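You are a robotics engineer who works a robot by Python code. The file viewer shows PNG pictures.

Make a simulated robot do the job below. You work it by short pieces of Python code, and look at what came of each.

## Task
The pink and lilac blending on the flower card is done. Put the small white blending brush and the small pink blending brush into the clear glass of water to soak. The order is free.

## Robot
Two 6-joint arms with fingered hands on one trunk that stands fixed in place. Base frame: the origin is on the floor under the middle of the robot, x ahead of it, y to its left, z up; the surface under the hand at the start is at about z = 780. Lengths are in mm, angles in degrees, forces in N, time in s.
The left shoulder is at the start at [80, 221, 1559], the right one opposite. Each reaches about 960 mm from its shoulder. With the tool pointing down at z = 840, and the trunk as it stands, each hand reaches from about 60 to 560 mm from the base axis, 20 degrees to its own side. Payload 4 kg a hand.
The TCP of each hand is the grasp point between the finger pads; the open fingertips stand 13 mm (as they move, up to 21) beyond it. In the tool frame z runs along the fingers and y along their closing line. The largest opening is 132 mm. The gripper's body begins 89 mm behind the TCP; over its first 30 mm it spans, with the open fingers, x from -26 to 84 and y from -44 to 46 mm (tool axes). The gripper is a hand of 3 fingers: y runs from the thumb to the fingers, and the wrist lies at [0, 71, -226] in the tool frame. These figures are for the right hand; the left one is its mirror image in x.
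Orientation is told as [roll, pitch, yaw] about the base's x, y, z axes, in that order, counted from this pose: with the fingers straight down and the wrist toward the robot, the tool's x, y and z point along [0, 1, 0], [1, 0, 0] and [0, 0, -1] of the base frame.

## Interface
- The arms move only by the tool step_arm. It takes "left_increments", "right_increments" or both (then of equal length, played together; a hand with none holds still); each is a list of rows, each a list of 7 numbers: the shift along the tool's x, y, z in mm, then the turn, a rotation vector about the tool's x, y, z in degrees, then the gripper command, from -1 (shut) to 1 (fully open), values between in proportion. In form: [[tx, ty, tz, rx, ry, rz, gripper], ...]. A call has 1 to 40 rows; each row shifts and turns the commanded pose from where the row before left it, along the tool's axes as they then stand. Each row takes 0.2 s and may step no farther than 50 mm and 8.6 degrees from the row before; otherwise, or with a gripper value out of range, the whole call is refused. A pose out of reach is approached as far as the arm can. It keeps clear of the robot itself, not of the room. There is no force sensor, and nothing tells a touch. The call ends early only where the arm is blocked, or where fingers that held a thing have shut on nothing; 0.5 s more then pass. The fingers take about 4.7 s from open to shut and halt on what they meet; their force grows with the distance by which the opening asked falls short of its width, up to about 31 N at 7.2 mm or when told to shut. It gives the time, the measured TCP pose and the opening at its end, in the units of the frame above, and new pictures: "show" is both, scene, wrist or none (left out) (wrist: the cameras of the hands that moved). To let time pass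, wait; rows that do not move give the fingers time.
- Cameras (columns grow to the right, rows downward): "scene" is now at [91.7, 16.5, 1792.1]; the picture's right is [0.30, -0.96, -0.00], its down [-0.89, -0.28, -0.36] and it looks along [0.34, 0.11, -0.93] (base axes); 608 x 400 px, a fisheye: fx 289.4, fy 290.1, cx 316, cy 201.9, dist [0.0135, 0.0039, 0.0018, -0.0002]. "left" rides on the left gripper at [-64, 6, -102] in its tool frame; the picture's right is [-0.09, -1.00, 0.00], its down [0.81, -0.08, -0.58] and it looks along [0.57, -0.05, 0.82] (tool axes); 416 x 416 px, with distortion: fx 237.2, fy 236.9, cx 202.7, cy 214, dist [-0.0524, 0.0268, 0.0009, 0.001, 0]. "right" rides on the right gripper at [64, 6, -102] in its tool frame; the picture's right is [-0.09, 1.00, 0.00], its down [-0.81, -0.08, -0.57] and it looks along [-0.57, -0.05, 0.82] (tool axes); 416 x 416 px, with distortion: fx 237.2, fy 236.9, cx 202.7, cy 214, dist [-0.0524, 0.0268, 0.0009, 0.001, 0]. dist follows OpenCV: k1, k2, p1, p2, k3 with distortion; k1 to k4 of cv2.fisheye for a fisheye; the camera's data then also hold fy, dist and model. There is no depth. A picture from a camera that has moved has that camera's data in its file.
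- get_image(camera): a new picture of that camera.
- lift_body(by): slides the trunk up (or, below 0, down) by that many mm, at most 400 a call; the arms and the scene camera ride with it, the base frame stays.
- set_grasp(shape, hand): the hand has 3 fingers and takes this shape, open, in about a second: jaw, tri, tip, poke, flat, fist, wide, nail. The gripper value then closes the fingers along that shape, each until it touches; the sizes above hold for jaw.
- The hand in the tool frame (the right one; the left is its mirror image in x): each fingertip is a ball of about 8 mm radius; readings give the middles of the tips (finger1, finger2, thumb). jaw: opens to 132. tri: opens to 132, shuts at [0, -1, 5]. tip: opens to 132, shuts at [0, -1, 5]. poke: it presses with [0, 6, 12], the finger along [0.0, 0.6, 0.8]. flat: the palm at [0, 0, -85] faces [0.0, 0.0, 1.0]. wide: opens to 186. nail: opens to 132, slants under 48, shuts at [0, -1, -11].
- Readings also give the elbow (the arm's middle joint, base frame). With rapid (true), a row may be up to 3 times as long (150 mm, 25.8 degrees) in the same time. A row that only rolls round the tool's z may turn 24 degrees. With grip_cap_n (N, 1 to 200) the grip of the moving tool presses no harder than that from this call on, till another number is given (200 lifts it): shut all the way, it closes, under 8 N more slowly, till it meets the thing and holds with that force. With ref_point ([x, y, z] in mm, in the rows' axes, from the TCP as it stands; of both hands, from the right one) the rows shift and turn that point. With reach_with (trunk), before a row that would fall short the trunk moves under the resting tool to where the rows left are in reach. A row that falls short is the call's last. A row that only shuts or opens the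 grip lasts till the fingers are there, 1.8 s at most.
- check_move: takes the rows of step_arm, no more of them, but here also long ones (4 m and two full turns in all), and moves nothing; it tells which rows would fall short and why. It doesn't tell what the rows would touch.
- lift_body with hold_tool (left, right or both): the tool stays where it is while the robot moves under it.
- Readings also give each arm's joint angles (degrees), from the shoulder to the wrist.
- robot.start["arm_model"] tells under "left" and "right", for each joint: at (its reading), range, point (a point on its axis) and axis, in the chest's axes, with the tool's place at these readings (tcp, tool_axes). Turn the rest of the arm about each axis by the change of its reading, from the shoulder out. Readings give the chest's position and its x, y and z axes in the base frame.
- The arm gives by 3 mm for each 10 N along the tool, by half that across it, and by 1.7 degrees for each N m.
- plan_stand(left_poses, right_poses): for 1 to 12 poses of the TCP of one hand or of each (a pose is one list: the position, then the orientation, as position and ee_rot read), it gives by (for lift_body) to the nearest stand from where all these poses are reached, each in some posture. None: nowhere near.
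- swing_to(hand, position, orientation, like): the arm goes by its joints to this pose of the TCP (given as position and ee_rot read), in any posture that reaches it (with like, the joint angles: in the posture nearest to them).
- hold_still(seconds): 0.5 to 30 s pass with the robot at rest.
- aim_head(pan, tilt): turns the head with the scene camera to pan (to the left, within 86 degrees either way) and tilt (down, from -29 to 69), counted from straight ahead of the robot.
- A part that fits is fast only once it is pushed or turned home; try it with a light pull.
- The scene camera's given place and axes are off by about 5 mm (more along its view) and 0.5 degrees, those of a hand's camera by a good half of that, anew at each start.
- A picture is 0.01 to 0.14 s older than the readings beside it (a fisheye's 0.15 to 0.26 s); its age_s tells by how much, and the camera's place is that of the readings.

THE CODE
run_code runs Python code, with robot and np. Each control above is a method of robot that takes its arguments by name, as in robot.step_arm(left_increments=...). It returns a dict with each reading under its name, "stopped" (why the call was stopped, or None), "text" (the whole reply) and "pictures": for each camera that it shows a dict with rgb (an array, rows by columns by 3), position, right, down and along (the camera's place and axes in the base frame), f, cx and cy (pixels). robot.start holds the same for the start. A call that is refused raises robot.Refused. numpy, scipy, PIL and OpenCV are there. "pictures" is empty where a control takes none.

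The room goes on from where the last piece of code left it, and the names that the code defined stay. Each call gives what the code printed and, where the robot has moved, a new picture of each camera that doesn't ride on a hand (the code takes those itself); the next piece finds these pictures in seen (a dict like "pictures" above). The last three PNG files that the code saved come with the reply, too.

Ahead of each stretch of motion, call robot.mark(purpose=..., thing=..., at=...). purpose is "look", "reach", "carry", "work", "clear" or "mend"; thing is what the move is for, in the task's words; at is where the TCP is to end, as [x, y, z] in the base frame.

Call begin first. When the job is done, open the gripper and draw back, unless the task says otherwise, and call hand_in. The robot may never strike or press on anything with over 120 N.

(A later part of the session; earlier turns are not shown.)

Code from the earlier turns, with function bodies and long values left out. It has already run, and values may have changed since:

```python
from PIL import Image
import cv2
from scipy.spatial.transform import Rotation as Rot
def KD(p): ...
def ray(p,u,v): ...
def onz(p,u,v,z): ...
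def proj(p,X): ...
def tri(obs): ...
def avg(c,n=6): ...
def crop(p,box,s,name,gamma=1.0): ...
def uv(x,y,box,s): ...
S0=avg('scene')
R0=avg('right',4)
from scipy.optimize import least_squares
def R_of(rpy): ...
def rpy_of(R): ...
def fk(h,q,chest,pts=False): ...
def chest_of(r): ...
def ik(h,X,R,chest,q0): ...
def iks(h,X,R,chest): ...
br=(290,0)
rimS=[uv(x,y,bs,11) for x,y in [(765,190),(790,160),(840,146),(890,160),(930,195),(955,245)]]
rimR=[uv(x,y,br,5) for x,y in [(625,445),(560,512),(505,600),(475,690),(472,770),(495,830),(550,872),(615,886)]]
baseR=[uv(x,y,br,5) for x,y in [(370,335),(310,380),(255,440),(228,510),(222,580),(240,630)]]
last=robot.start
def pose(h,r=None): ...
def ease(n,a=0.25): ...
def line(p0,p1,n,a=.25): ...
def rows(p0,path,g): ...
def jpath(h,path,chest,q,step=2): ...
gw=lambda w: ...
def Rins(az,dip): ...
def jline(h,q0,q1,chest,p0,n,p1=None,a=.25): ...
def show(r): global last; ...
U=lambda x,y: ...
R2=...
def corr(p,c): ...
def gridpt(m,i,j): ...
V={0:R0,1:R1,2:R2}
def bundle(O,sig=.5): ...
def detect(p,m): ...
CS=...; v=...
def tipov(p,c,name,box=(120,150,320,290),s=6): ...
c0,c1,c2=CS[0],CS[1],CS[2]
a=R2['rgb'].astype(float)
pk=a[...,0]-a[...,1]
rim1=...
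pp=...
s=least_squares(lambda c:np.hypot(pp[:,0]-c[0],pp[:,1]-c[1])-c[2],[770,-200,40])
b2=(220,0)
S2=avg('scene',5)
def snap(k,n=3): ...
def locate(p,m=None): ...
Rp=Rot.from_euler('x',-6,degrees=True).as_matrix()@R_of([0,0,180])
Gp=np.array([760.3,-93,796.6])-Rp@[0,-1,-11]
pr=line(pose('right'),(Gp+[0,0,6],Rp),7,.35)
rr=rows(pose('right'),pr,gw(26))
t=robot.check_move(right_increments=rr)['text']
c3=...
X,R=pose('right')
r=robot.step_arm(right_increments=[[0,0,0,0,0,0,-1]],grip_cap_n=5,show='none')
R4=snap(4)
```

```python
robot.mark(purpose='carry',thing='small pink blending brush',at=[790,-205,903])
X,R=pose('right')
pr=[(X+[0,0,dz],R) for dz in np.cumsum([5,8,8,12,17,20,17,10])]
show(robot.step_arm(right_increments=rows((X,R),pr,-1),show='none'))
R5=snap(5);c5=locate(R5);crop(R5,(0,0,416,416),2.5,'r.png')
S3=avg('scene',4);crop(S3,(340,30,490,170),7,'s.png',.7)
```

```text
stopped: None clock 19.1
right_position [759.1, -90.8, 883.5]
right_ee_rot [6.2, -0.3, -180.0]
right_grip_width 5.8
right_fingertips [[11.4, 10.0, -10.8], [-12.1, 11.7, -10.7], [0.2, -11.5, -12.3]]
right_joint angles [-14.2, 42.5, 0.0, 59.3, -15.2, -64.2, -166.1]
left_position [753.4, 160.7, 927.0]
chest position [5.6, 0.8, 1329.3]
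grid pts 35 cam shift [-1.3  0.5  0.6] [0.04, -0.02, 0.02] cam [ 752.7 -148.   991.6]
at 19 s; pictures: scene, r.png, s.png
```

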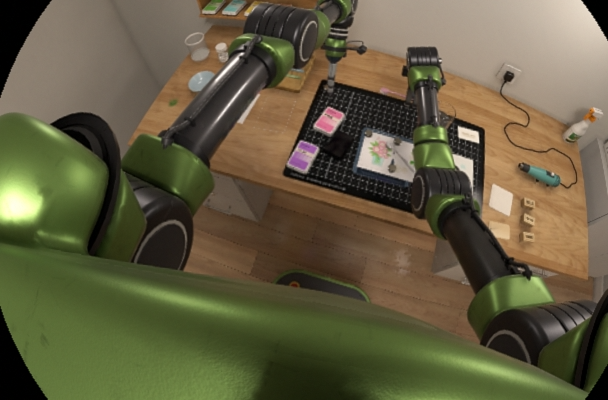

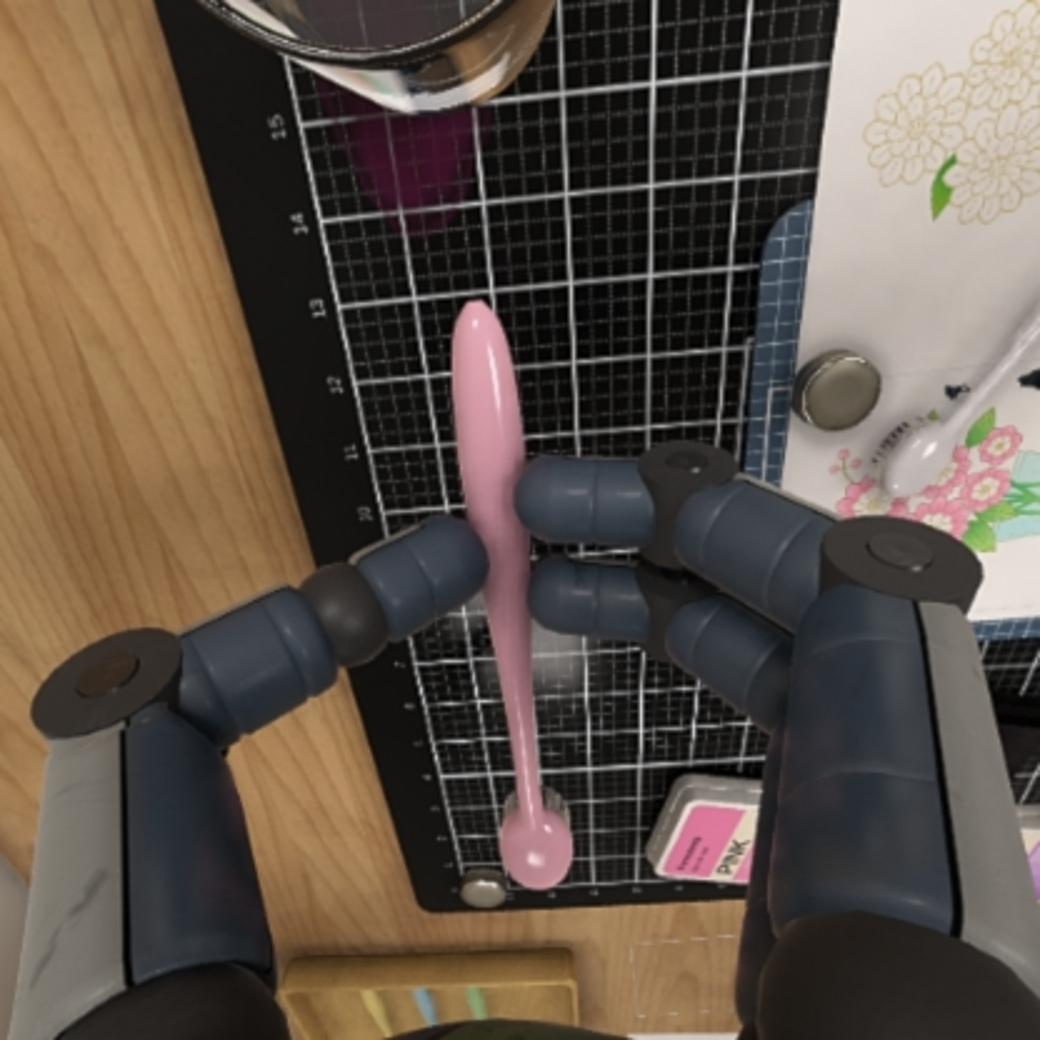

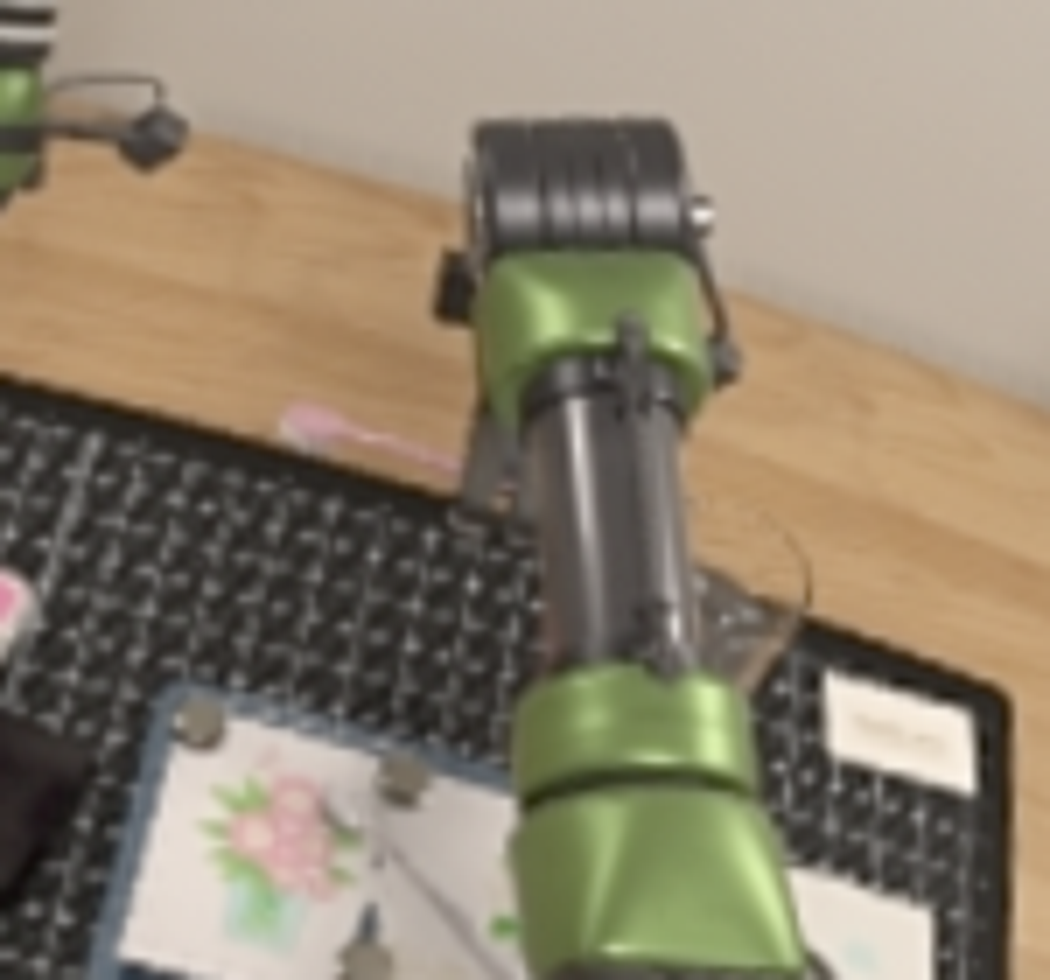

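```python
X4,Rr4=R4['tcp'];X4=X4+[-.1,.1,1]
Tp={k:Rr4.T@(np.array(p)-X4) for k,p in dict(head=(760,-3.9,801.5),tip=(760,10,802),end=(760.3,-136.2,792.8)).items()};print(Tp)
rim5=[U(x,y) for x,y in [(215,8),(260,33),(310,50),(360,56),(410,50),(460,32),(495,8)]]
def rimfit(sets):
    def f(c):
        e=[]
        for cc,rm in sets:
            pp=np.array([onz(cc,u,v_,c[3]) for u,v_ in rm]);e+=list(np.hypot(pp[:,0]-c[0],pp[:,1]-c[1])-c[2])
        return e
    s=least_squares(f,[771,-211,40,877]);print('rim',s.x,np.abs(s.fun).max());return s.x
G=rimfit([(c0,rimR),(c1,rim1),(c5,rim5)])
def bez(P_,s):
    P_=[np.array(p,float) for p in P_]
    while len(P_)>1: P_=[a+(b-a)*s for a,b in zip(P_,P_[1:])]
    return P_[0]
def wpath(p0,q0,p1,qguess,ctrl,n,a=.2):
    ch=chest_of(last)
    qa,e0=ik('right',*p0,ch,q0);qb,e1=ik('right',*p1,ch,qguess);print(qa,round(e0,1),qb,round(e1,1))
    out=[];qs=[];q=qa.copy()
    for s in ease(n,a):
        q=q.copy();q[4:]=qa[4:]+(qb[4:]-qa[4:])*s;X=bez([p0[0],*ctrl,p1[0]],s)
        def f(w):
            q[[0,1,3]]=w;return fk('right',q,ch)[0]-X
        w=least_squares(f,q[[0,1,3]].copy()).x;q[[0,1,3]]=w
        out.append((X,Rot.from_matrix(fk('right',q,ch)[1]).as_matrix()));qs.append(q.copy())
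    out[-1]=p1
    return out,qs
Ri=Rins(0,10)
B1=(np.array([763,-213,900.])-Ri@Tp['tip'],Ri)
pr,qs=wpath(pose('right'),last['right_joint angles'],B1,[7,18,0,91,-119,57,-137],[[770,-130,985]],20)
for (X,R),q in zip(pr,qs): print(X,'tip',X+R@Tp['tip'],'end',X+R@Tp['end'],q)
rr=rows(pose('right'),pr,-1);print(np.linalg.norm(np.array(rr)[:,3:6],axis=1))
print(robot.check_move(right_increments=rr)['text'])
```

```text
{'head': array([-84.9,  -0.1, -24.4]), 'tip': array([-98.7,  -0.1, -26.4]), 'end': array([45.8, -0.7, -1.9])}
rim [ 770.  -210.8   39.1  877.8] 0.9053672856589969
[ -14.1   43.6    0.    56.9  -15.3  -63.2 -165.8] 0.0 [   7.2   20.5    0.    82.6 -110.9   51.7 -150.1] 0.0
[759.3 -91.4 885.1] tip [758.5   9.6 900.3] end [ 759.8 -136.7  892.1] [ -14.3   41.8    0.    59.9  -16.   -62.3 -165.7]
[759.8 -93.3 889.8] tip [756.7   7.9 903.4] end [ 760.1 -138.4  897.4] [ -14.8   37.9    0.    66.2  -18.3  -59.6 -165.4]
[760.8 -96.5 897.3] tip [754.6   4.9 907.3] end [ 760.7 -141.4  906.4] [ -15.5   33.4    0.    72.7  -22.   -55.1 -164.7]
[ 762.2 -101.3  907.4] tip [752.5   0.3 911.1] end [ 761.8 -145.7  918.7] [ -16.4   28.9    0.    78.2  -27.3  -48.8 -163.9]
[ 764.1 -107.   918.3] tip [751.   -5.8 913.6] end [ 763.4 -150.6  932.5] [ -17.    25.     0.    82.   -33.2  -41.6 -162.9]
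[ 766.1 -113.1  928.4] tip [750.1 -13.2 914.5] end [ 765.4 -155.5  945.7] [ -17.2   22.     0.    84.1  -39.2  -34.5 -161.9]
[ 768.4 -119.6  937.8] tip [749.8 -22.  914.2] end [ 767.5 -160.5  958.3] [ -16.9   19.6    0.    85.2  -45.2  -27.3 -160.9]
[ 770.8 -126.4  946.4] tip [750.  -32.2 912.9] end [ 770.  -165.4  970.3] [ -16.1   17.7    0.    85.6  -51.2  -20.1 -160. ]
[ 773.5 -133.5  954.3] tip [750.6 -43.9 910.8] end [ 772.7 -170.3  981.6] [ -14.7   16.2    0.    85.5  -57.1  -12.9 -159. ]
[ 776.3 -141.   961.5] tip [751.6 -57.3 908.4] end [ 775.7 -175.1  992. ] [ -12.9   15.1    0.    85.2  -63.1   -5.7 -158. ]
[ 779.3 -148.8  968. ] tip [752.9 -72.2 905.8] end [ 779.  -179.9 1001.6] [ -10.7   14.4    0.    84.8  -69.1    1.4 -157. ]
[ 782.6 -156.9  973.7] tip [754.5 -88.6 903.2] end [ 782.6 -184.5 1010.2] [  -8.2   14.1    0.    84.4  -75.1    8.6 -156. ]
[ 786.  -165.4  978.7] tip [ 756.1 -106.4  900.8] end [ 786.5 -189.2 1017.8] [  -5.5   14.2    0.    84.   -81.    15.8 -155.1]
[ 789.6 -174.3  982.9] tip [ 757.8 -125.7  898.9] end [ 790.8 -193.8 1024.4] [  -2.7   14.7    0.    83.7  -87.    23.  -154.1]
[ 793.4 -183.5  986.5] tip [ 759.3 -146.1  897.7] end [ 795.5 -198.3 1029.7] [   0.1   15.5    0.    83.4  -93.    30.1 -153.1]
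[ 797.5 -193.   989.2] tip [ 760.8 -167.6  897.3] end [ 800.6 -202.9 1033.8] [   2.7   16.8    0.    83.2  -99.    37.3 -152.1]
[ 801.1 -201.6  991.1] tip [ 761.9 -187.2  897.9] end [ 805.4 -207.  1036.4] [   4.8   18.2    0.    83.  -104.2   43.6 -151.2]
[ 803.9 -207.9  992. ] tip [ 762.5 -201.5  898.9] end [ 809.1 -210.  1037.5] [   6.2   19.4    0.    82.8 -107.9   48.1 -150.6]
[ 805.5 -211.8  992.5] tip [ 762.9 -210.1  899.7] end [ 811.4 -211.8 1037.9] [   7.    20.2    0.    82.6 -110.2   50.8 -150.3]
[ 806.1 -213.1  992.6] tip [ 763. -213.  900.] end [ 812.1 -212.4 1038. ] [   7.2   20.5    0.    82.6 -110.9   51.7 -150.1]
[2.3 5.5 7.4 8.8 9.  8.3 7.9 7.7 7.5 7.3 7.2 7.1 7.  7.  7.1 7.2 6.4 4.6
 2.8 0.9]
every row is in reach
right fingertips at the last pose, as now bent (base frame): [[797.0, -224.0, 1004.0], [793.0, -225.0, 981.0], [794.0, -202.0, 993.0]]
at 19 s; pictures: scene
```

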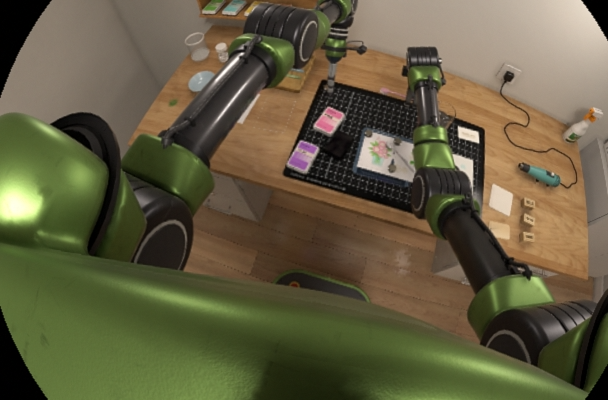

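```python
B1=(np.array([760,-213,908.])-Ri@Tp['tip'],Ri)
pr,qs=wpath(pose('right'),last['right_joint angles'],B1,[7,18,0,91,-119,57,-137],[[770,-125,1000]],23)
rr=rows(pose('right'),pr,-1);print(np.linalg.norm(np.array(rr)[:,3:6],axis=1).max())
t=robot.check_move(right_increments=rr)['text'];print(t)
if t.startswith('every'):
    show(robot.step_arm(right_increments=rr,show='none'))
    R6=snap(6);c6=locate(R6);crop(R6,(0,0,416,416),2.5,'r.png')
    S4=avg('scene',4);crop(S4,(360,30,510,170),7,'s.png',.7)
```

```text
[ -14.1   43.6    0.    56.9  -15.3  -63.2 -165.8] 0.0 [   7.3   20.2    0.    84.4 -112.    52.2 -148.4] 0.0
8.21114613723388
every row is in reach
right fingertips at the last pose, as now bent (base frame): [[794.0, -224.0, 1012.0], [790.0, -225.0, 989.0], [791.0, -202.0, 1001.0]]
stopped: None clock 24.9
right_position [802.6, -212.7, 999.3]
right_ee_rot [80.2, 0.4, -89.9]
right_grip_width 5.8
right_fingertips [[11.4, 10.0, -10.8], [-12.2, 10.5, -10.3], [0.2, -11.5, -12.3]]
right_joint angles [7.2, 19.6, 0.0, 85.2, -111.6, 52.1, -148.4]
left_position [753.0, 160.2, 927.2]
chest position [5.8, -0.4, 1327.9]
grid pts 8 cam shift [-0.1 -0.5  1.3] [0.03, 0.13, 0.1] cam [ 715.2 -221.3 1082.4]
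at 25 s; pictures: scene, r.png, s.png
```

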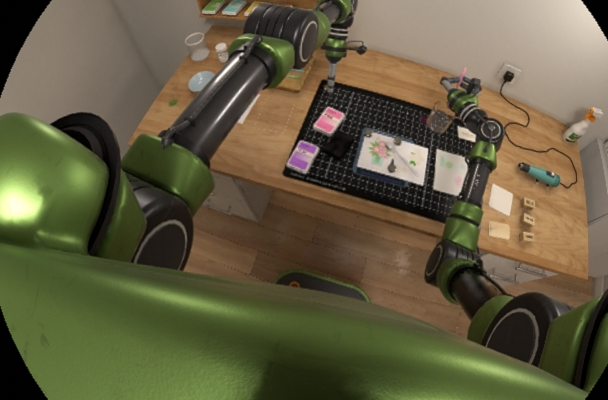

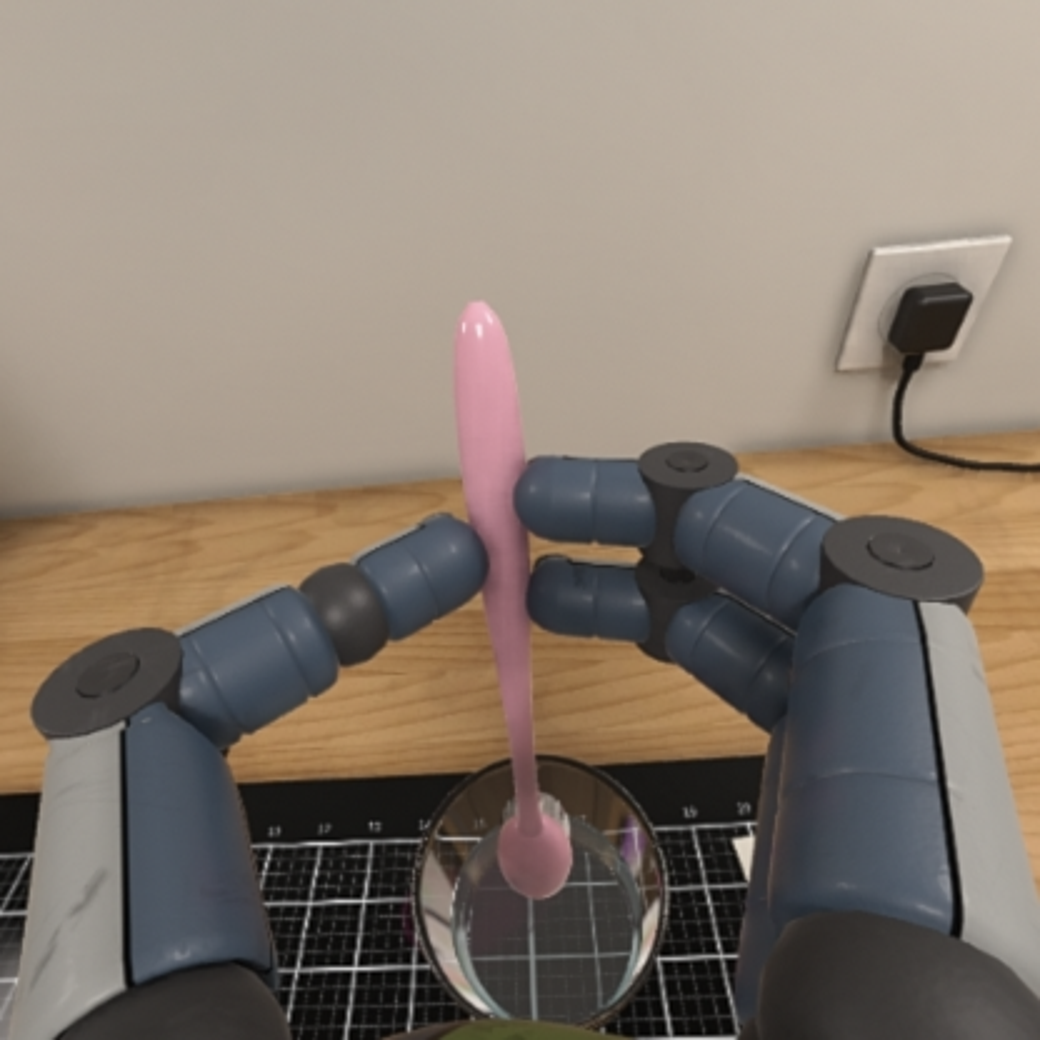

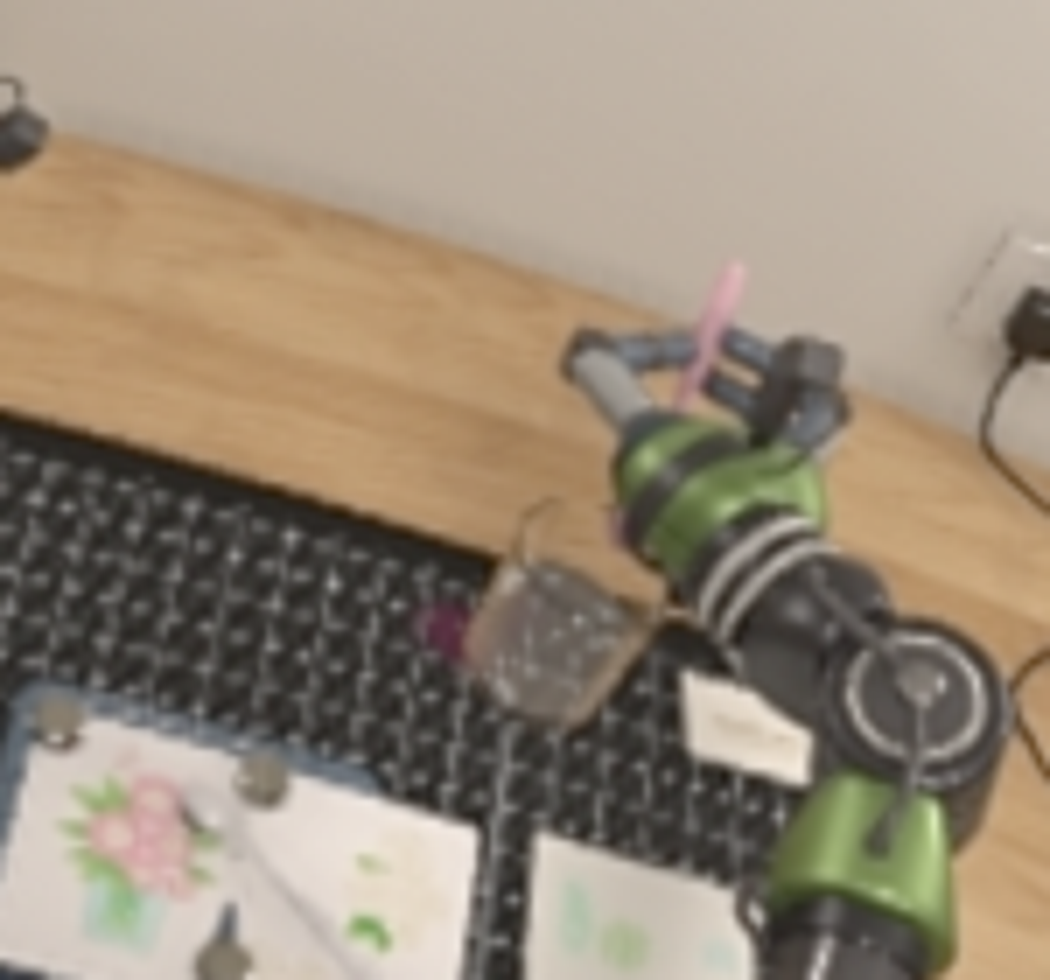

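```python
rim6=[U(x,y) for x,y in [(417,885),(424,838),(450,795),(490,768),(545,758),(590,770),(630,800),(657,848),(666,900),(657,955),(630,998),(430,950),(455,995)]]
G=rimfit([(c0,rimR),(c1,rim1),(c5,rim5),(c6,rim6)])
X,R=pose('right');print('tip now',X+R@Tp['tip'])
assert abs(G[3]-878)<2 and np.hypot(G[0]-770,G[1]+211)<3
B2=(np.array([804,G[1],903.]),Ri)
pr=line((X,R),B2,9,.35);rr=rows((X,R),pr,-1)
t=robot.check_move(right_increments=rr)['text'];print(t)
if t.startswith('every'):
    show(robot.step_arm(right_increments=rr,show='none'))
    R7=snap(7);c7=locate(R7);crop(R7,(0,0,416,416),2.5,'r.png')
    S5=avg('scene',4);crop(S5,(360,30,510,170),7,'s.png',.7)
```

```text
rim [ 770.1 -210.9   39.   877.6] 1.121719877271559
tip now [ 759.8 -212.1  906.5]
every row is in reach
right fingertips at the last pose, as now bent (base frame): [[795.0, -223.0, 916.0], [791.0, -223.0, 892.0], [792.0, -201.0, 904.0]]
stopped: None clock 27.3
right_position [804.4, -212.2, 902.7]
right_ee_rot [79.8, -0.2, -89.9]
right_grip_width 5.8
right_fingertips [[11.4, 10.0, -10.8], [-12.2, 10.5, -10.3], [0.2, -11.5, -12.3]]
right_joint angles [7.1, 19.5, 0.0, 69.7, -99.7, 47.9, -167.8]
left_position [752.9, 160.2, 927.3]
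chest position [5.7, -0.4, 1327.9]
few grid pts 2
at 27 s; pictures: scene, r.png, s.png
```

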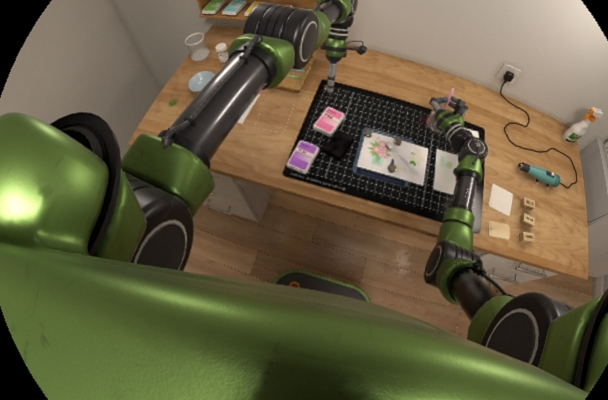

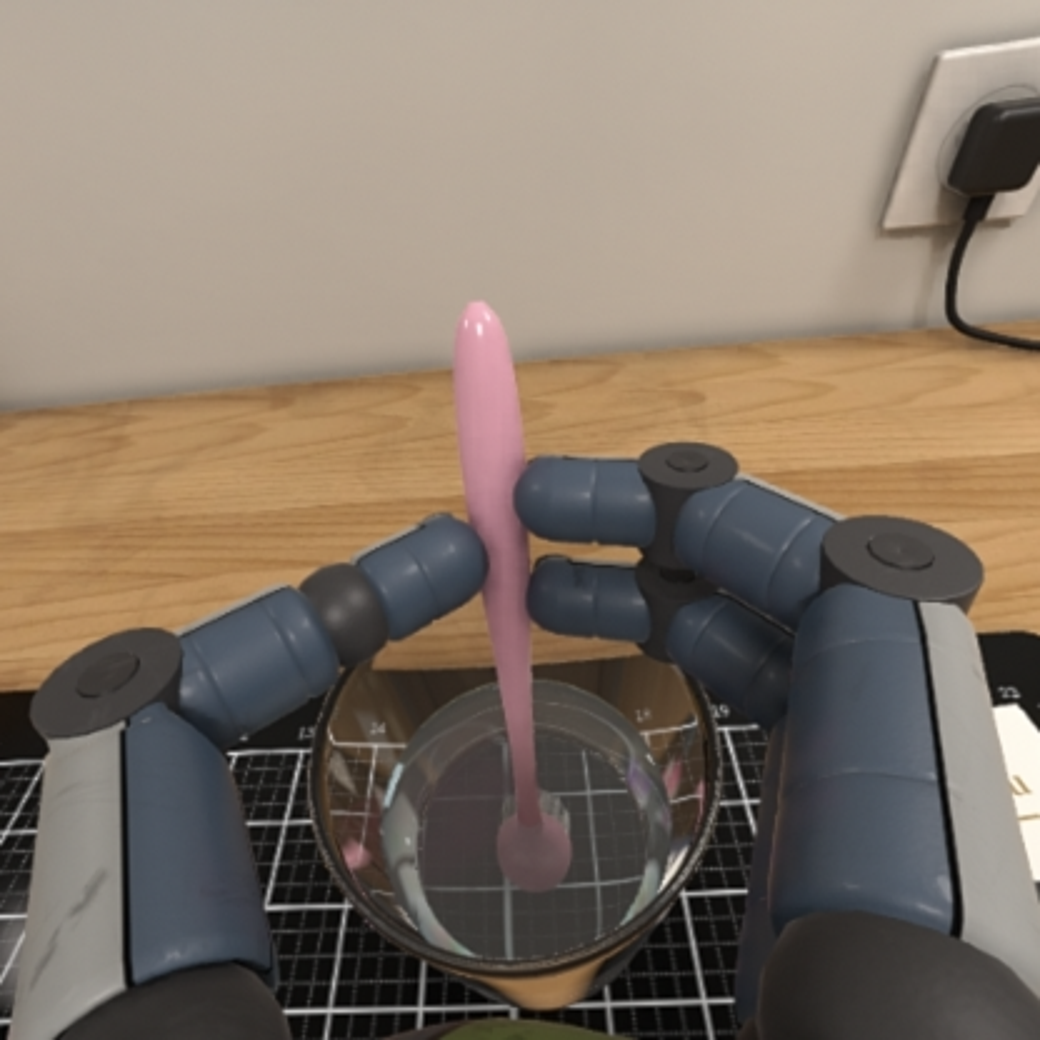

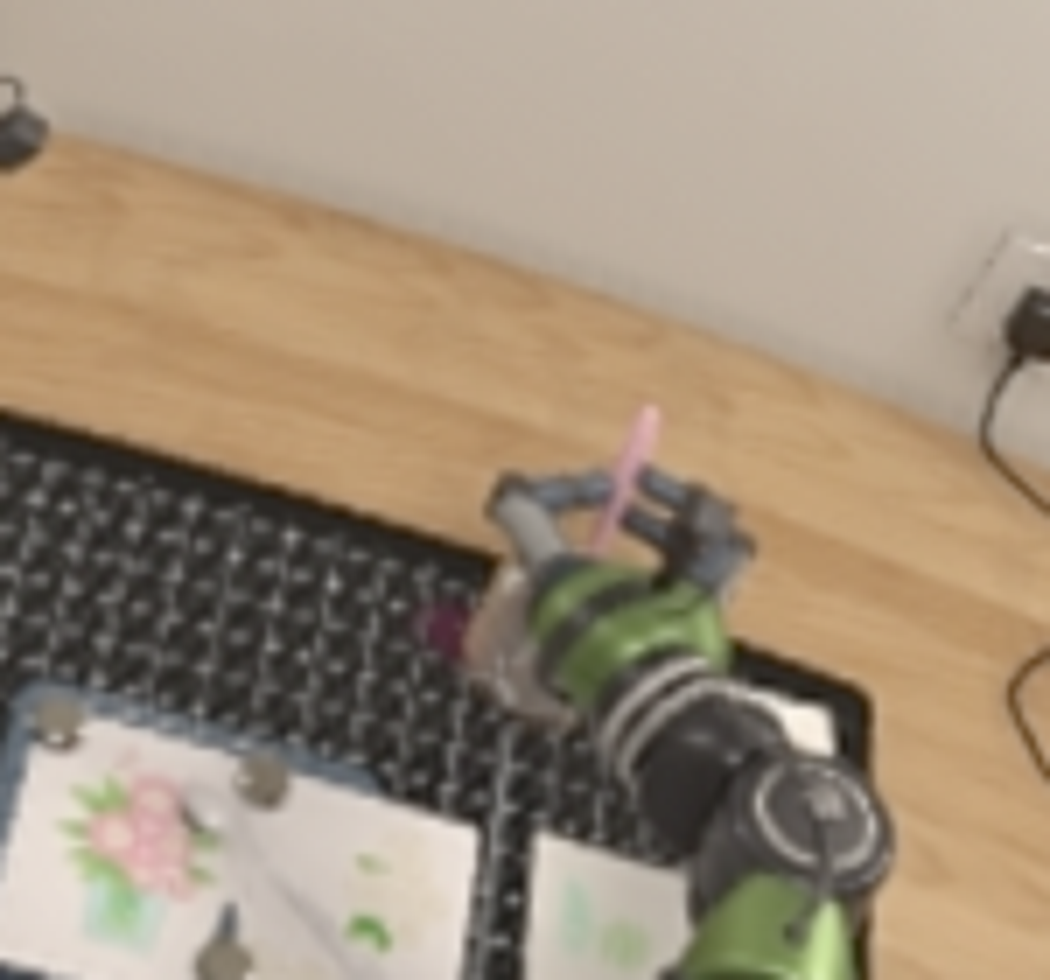

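```python
robot.mark(purpose='clear',thing='small pink blending brush',at=[760,-208,935])
show(robot.step_arm(right_increments=[[0,0,0,0,0,0,gw(26)]],show='none'))
R8=snap(8);c8=corr(R8,v[5:11]);crop(R8,(0,0,416,416),2.5,'r.png')
def ortho(c,z,xr,yr,s=4):
    xs=np.arange(xr[1],xr[0],-1/s);ys=np.arange(yr[1],yr[0],-1/s);Xg,Yg=np.meshgrid(xs,ys,indexing='ij')
    q=proj(c,np.stack([Xg.ravel(),Yg.ravel(),np.full(Xg.size,z)],1)).astype(np.float32)
    return cv2.remap(c['rgb'],q[:,0].reshape(Xg.shape),q[:,1].reshape(Xg.shape),cv2.INTER_CUBIC)
Image.fromarray(np.hstack([ortho(c,796,(510,670),(-200,-40)) for c in (c0,c1)])).save('o.png')
crop(R0,(110,0,210,110),8,'r0.png',1.5)
print('end',onz(c0,*U(364,210),795),'mid0',onz(c0,*U(425,2),796),'c1',onz(c1,*uv(228,3,b2,6),796),onz(c1,*uv(340,290,b2,6),797),onz(c1,*uv(455,580,b2,6),800),onz(c1,*uv(555,856,b2,6),802))
print('card corners',tri([(c0,*U(661,233)),(c1,*U(443,273))]), 'leaf',tri([(c0,*U(559,62)),(c1,*uv(137,601,b2,6)),(c5,*U(933,221))]))
```

```text
stopped: None clock 28.5
right_position [804.5, -212.2, 902.7]
right_ee_rot [79.8, -0.2, -89.9]
right_grip_width 25.5
right_fingertips [[12.2, 20.2, -11.0], [-12.1, 20.9, -11.4], [0.0, -21.7, -12.1]]
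right_joint angles [7.1, 19.5, 0.0, 69.7, -99.7, 47.9, -167.7]
left_position [753.0, 160.2, 927.2]
chest position [5.8, -0.4, 1327.9]
end [ 550.9 -173.2  795. ] mid0 [ 584.1 -116.6  796. ] c1 [ 554.8 -163.   796. ] [ 575.7 -130.6  797. ] [601.1 -91.9 800. ] [630.5 -48.7 802. ]
card corners (array([ 662.9, -192.7,  791.3]), [0.4, 0.4]) leaf (array([ 626.5, -135.3,  791.1]), [0.4, 0.1, 0.4])
at 29 s; pictures: scene, r.png, o.png, r0.png
```

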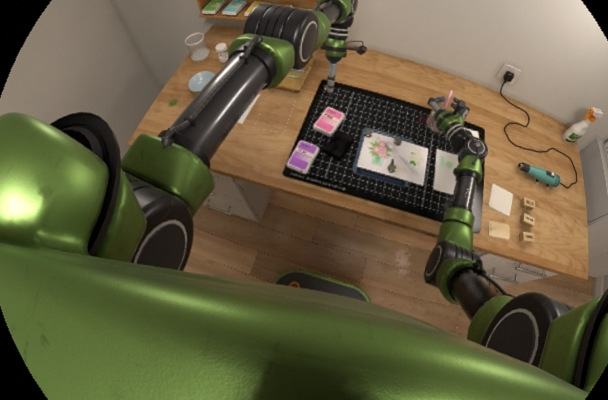

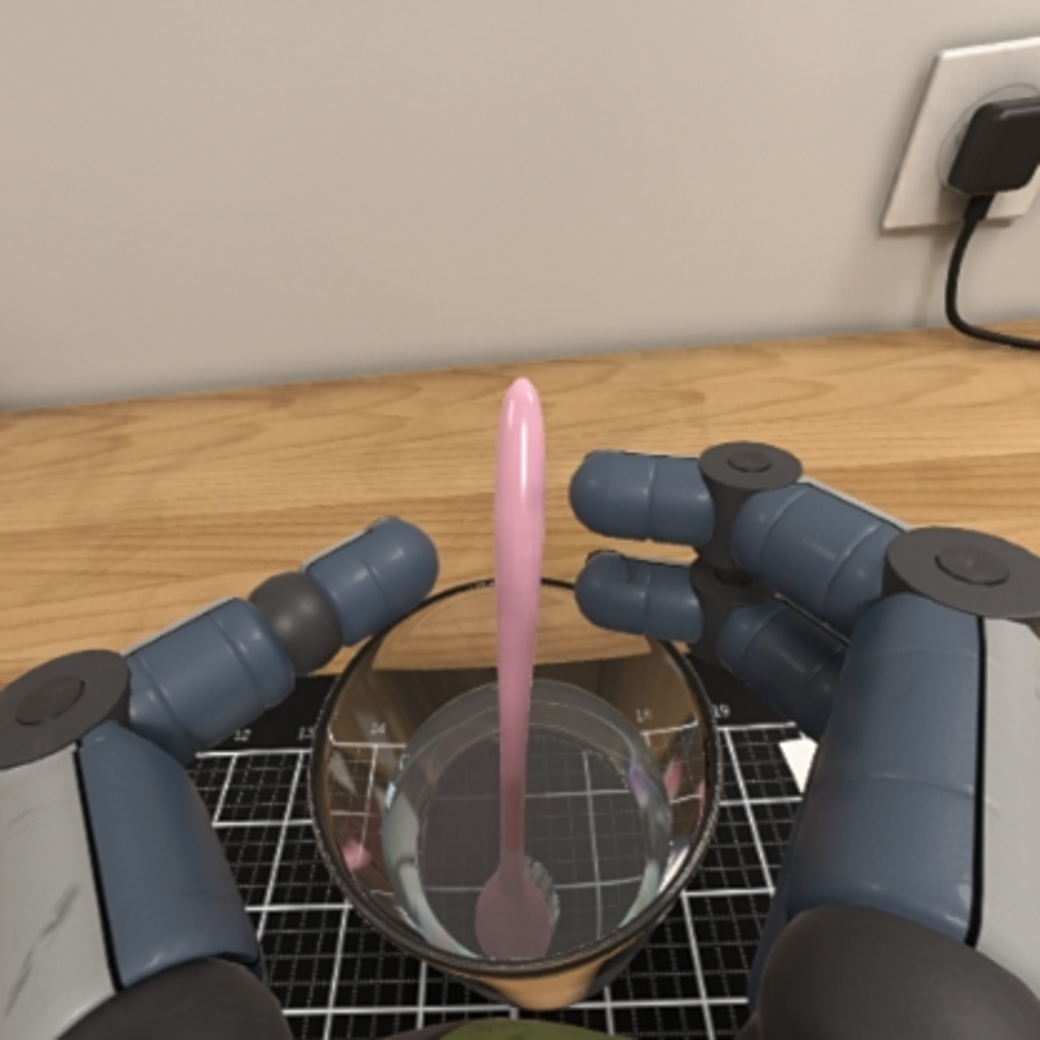

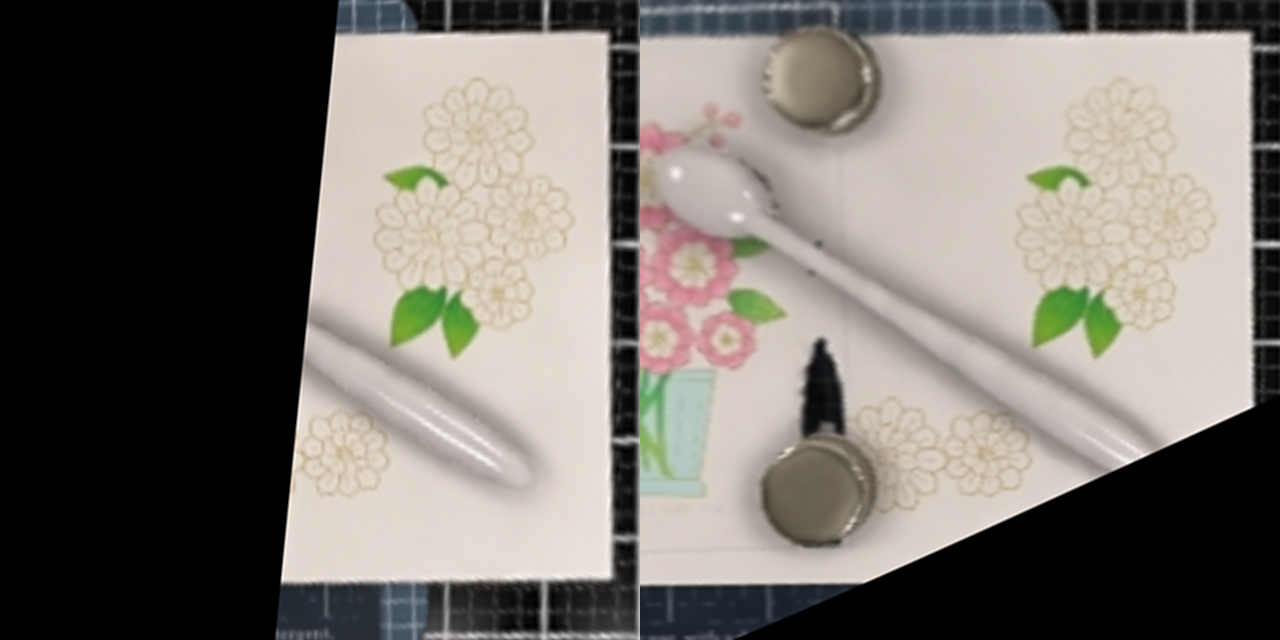

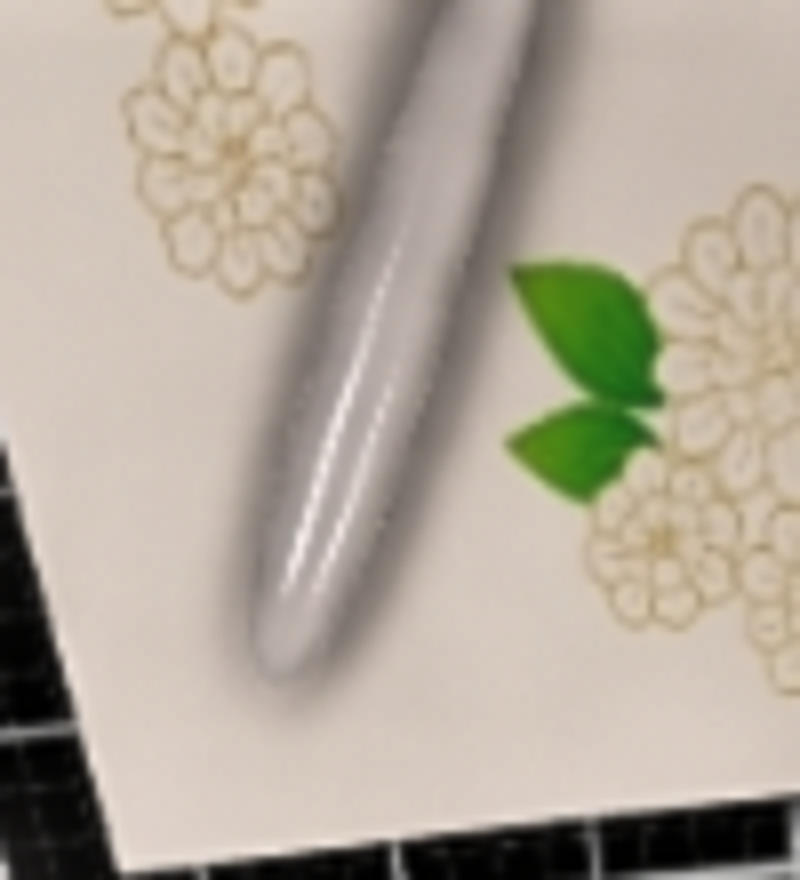

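```python
HP=np.array([[x,y,z] for x in (-24,24) for y,z in [(12,-3),(25,-3),(48,-15),(85,-45),(46,-89),(46,-138)]]+[[x,y,z] for x in (-12,12) for y,z in [(-12,-4),(-25,-4),(-48,-18),(-85,-48)]]+[[-28,-46,-89],[-28,0,-89],[84,6,-89],[-45,20,-160],[-60,71,-226]],float)
def clear(X,R):
    W=X+HP@R.T;dr=np.maximum(0,np.hypot(W[:,0]-G[0],W[:,1]-G[1])-41);dz=np.maximum(0,W[:,2]-G[3]-1)
    return round(np.hypot(dr,dz).min(),1),round(W[:,2].min())
dw=np.array([.547,.837,0]);Rw=R_of([0,0,146.8])
Gw=np.array([549.5,-172.5,0])+36*dw+[0,0,789.3]-Rw@[0,-.5,0];print(Gw)
X,R=pose('right')
back=[(X+np.array([-50,3,26.])*s,R) for s in (.08,.28,.6,1)]
W1=(Gw+[0,0,55],Rw)
def wpath2(p0,q0,p1,qguess,ctrl,n,a=.2):
    ch=chest_of(last)
    qa,e0=ik('right',*p0,ch,q0);qb,e1=ik('right',*p1,ch,qguess);print(qa,round(e0,1),qb,round(e1,1))
    out=[];qs=[];q=qa.copy()
    t=(np.arange(n)+.5)/n;vv=np.minimum(1,(1-t)/a);sp=np.cumsum(vv)/vv.sum()
    for s,s2 in zip(ease(n,a),sp):
        q=q.copy();q[4:]=qa[4:]+(qb[4:]-qa[4:])*s;X=bez([p0[0],*ctrl,p1[0]],s2)
        def f(w):
            q[[0,1,3]]=w;return fk('right',q,ch)[0]-X
        w=least_squares(f,q[[0,1,3]].copy()).x;q[[0,1,3]]=w
        out.append((X,Rot.from_matrix(fk('right',q,ch)[1]).as_matrix()));qs.append(q.copy())
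    out[-1]=p1
    return out,qs
pr,qs=wpath2(back[-1],last['right_joint angles'],W1,[-15,11,0,97,-29,-81,-134],[[660,-200,960],[620,-150,900]],21,.15)
for X_,R_ in back: print(X_,clear(X_,R_))
for (X_,R_),q in zip(pr,qs): print(X_,clear(X_,R_),q)
rr=rows((X,R),back+pr,gw(26));print(np.linalg.norm(np.array(rr)[:,3:6],axis=1))
print(robot.check_move(right_increments=rr)['text'])
```

```text
[ 568.8 -142.1  789.3]
[   7.4   11.6    0.    84.8 -106.    50.  -158.2] 0.0 [ -15.3   12.2    0.   101.1  -28.9  -84.9 -136.3] 0.0
[ 800.5 -212.   904.8] (np.float64(3.2), 882)
[ 790.5 -211.4  910. ] (np.float64(8.4), 887)
[ 774.5 -210.4  918.3] (np.float64(16.7), 895)
[ 754.5 -209.2  928.7] (np.float64(27.1), 906)
[ 740.3 -207.5  932.8] (np.float64(30.8), 909) [   7.2    9.     0.    88.1 -105.3   48.8 -158. ]
[ 727.  -205.2  935.6] (np.float64(34.3), 905) [   6.1    6.3    0.    90.8 -103.3   45.2 -157.4]
[ 714.4 -202.3  937. ] (np.float64(40.2), 900) [   4.3    3.6    0.    93.2  -99.9   39.2 -156.5]
[ 702.5 -199.1  937.3] (np.float64(47.5), 896) [   1.7    1.1    0.    95.2  -95.5   31.6 -155.2]
[ 691.2 -195.4  936.4] (np.float64(56.4), 893) [  -1.1   -0.9    0.    97.   -91.2   24.1 -154. ]
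[ 680.6 -191.4  934.4] (np.float64(66.2), 886) [  -4.1   -2.5    0.    98.7  -86.9   16.5 -152.8]
[ 670.5 -187.2  931.4] (np.float64(76.3), 879) [  -7.    -3.6    0.   100.3  -82.6    9.  -151.6]
[ 660.9 -182.9  927.6] (np.float64(86.3), 874) [  -9.9   -4.4    0.   101.8  -78.3    1.4 -150.3]
[ 651.7 -178.4  922.9] (np.float64(96.3), 870) [ -12.7   -4.8    0.   103.3  -73.9   -6.1 -149.1]
[ 642.9 -173.9  917.5] (np.float64(102.5), 867) [ -15.1   -4.8    0.   104.7  -69.6  -13.7 -147.9]
[ 634.5 -169.4  911.4] (np.float64(106.5), 865) [ -17.3   -4.5    0.   106.   -65.3  -21.3 -146.7]
[ 626.3 -165.   904.7] (np.float64(108.6), 864) [ -18.9   -3.8    0.   107.1  -61.   -28.8 -145.4]
[ 618.3 -160.8  897.5] (np.float64(111.1), 865) [ -20.1   -2.7    0.   108.1  -56.7  -36.4 -144.2]
[ 610.5 -156.8  889.9] (np.float64(114.4), 867) [ -20.7   -1.3    0.   108.7  -52.3  -43.9 -143. ]
[ 602.8 -153.1  881.9] (np.float64(114.8), 865) [ -20.8    0.4    0.   108.9  -48.   -51.5 -141.8]
[ 595.2 -149.8  873.7] (np.float64(114.5), 863) [ -20.3    2.5    0.   108.6  -43.7  -59.  -140.5]
[ 587.6 -146.9  865.2] (np.float64(107.1), 859) [ -19.4    4.9    0.   107.6  -39.4  -66.6 -139.3]
[ 579.9 -144.5  856.6] (np.float64(96.5), 854) [ -17.9    7.6    0.   105.8  -35.1  -74.1 -138.1]
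[ 573.8 -143.   849.8] (np.float64(90.3), 850) [ -16.5   10.     0.   103.5  -31.6  -80.1 -137.1]
[ 570.  -142.3  845.7] (np.float64(88.2), 848) [ -15.6   11.7    0.   101.7  -29.6  -83.7 -136.5]
[ 568.8 -142.1  844.3] (np.float64(87.8), 847) [ -15.3   12.2    0.   101.1  -28.9  -84.9 -136.3]
[0.  0.  0.  0.  1.5 3.7 6.  7.5 7.4 7.4 7.4 7.5 7.5 7.7 7.8 8.  8.1 8.3
 8.4 8.6 8.8 9.1 7.5 4.7 1.6]
every row is in reach
right fingertips at the last pose, as now bent (base frame): [[545.0, -140.0, 855.0], [558.0, -120.0, 855.0], [587.0, -154.0, 856.0]]
at 29 s; pictures: scene
```

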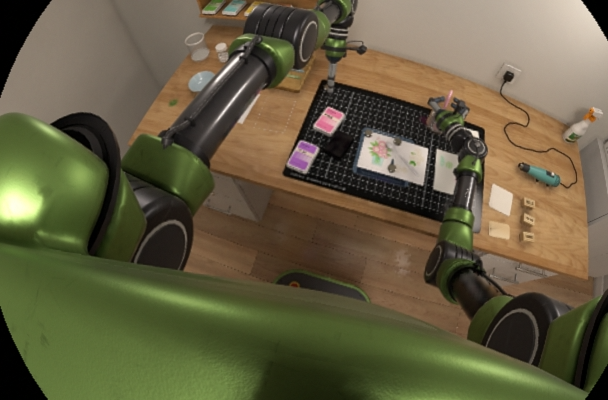

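```python
W1=(Gw+[0,0,40],Rw)
pr,qs=wpath2(back[-1],last['right_joint angles'],W1,[-15,11,0,97,-29,-81,-134],[[665,-200,965],[615,-150,900]],23,.15)
rr=rows(pose('right'),back+pr,gw(26));print(np.linalg.norm(np.array(rr)[:,3:6],axis=1).max(),min(clear(*p)[1] for p in pr))
t=robot.check_move(right_increments=rr)['text'];print(t)
if t.startswith('every'):
    robot.mark(purpose='reach',thing='small white blending brush',at=Gw.tolist())
    show(robot.step_arm(right_increments=rr,show='none'))
    R9=snap(9);c9=locate(R9);crop(R9,(0,0,416,416),2.5,'r.png',1.2)
    Image.fromarray(np.hstack([ortho(c,797,(510,670),(-200,-40)) for c in (c1,c9)])).save('o.png')
    S6=avg('scene',4);crop(S6,(360,50,510,190),7,'s.png',.7)
```

```text
[   7.4   11.6    0.    84.8 -106.    50.  -158.2] 0.0 [ -15.3   11.6    0.    99.3  -29.   -82.8 -135.2] 0.0
8.496215593118931 832
every row is in reach
right fingertips at the last pose, as now bent (base frame): [[545.0, -140.0, 840.0], [558.0, -120.0, 840.0], [587.0, -154.0, 841.0]]
stopped: None clock 35.1
right_position [569.7, -141.4, 828.3]
right_ee_rot [-0.1, 0.1, 146.6]
right_grip_width 25.8
right_fingertips [[12.2, 20.2, -11.0], [-12.1, 20.9, -11.4], [0.0, -21.7, -12.1]]
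right_joint angles [-15.4, 11.2, 0.0, 100.0, -29.2, -83.0, -134.9]
left_position [752.7, 160.6, 927.3]
chest position [5.4, 0.1, 1327.9]
grid pts 51 cam shift [-0.8  0.2  0.4] [0.04, -0.13, 0.05] cam [ 526.4 -193.8  931.2]
at 35 s; pictures: scene, r.png, o.png, s.png
```

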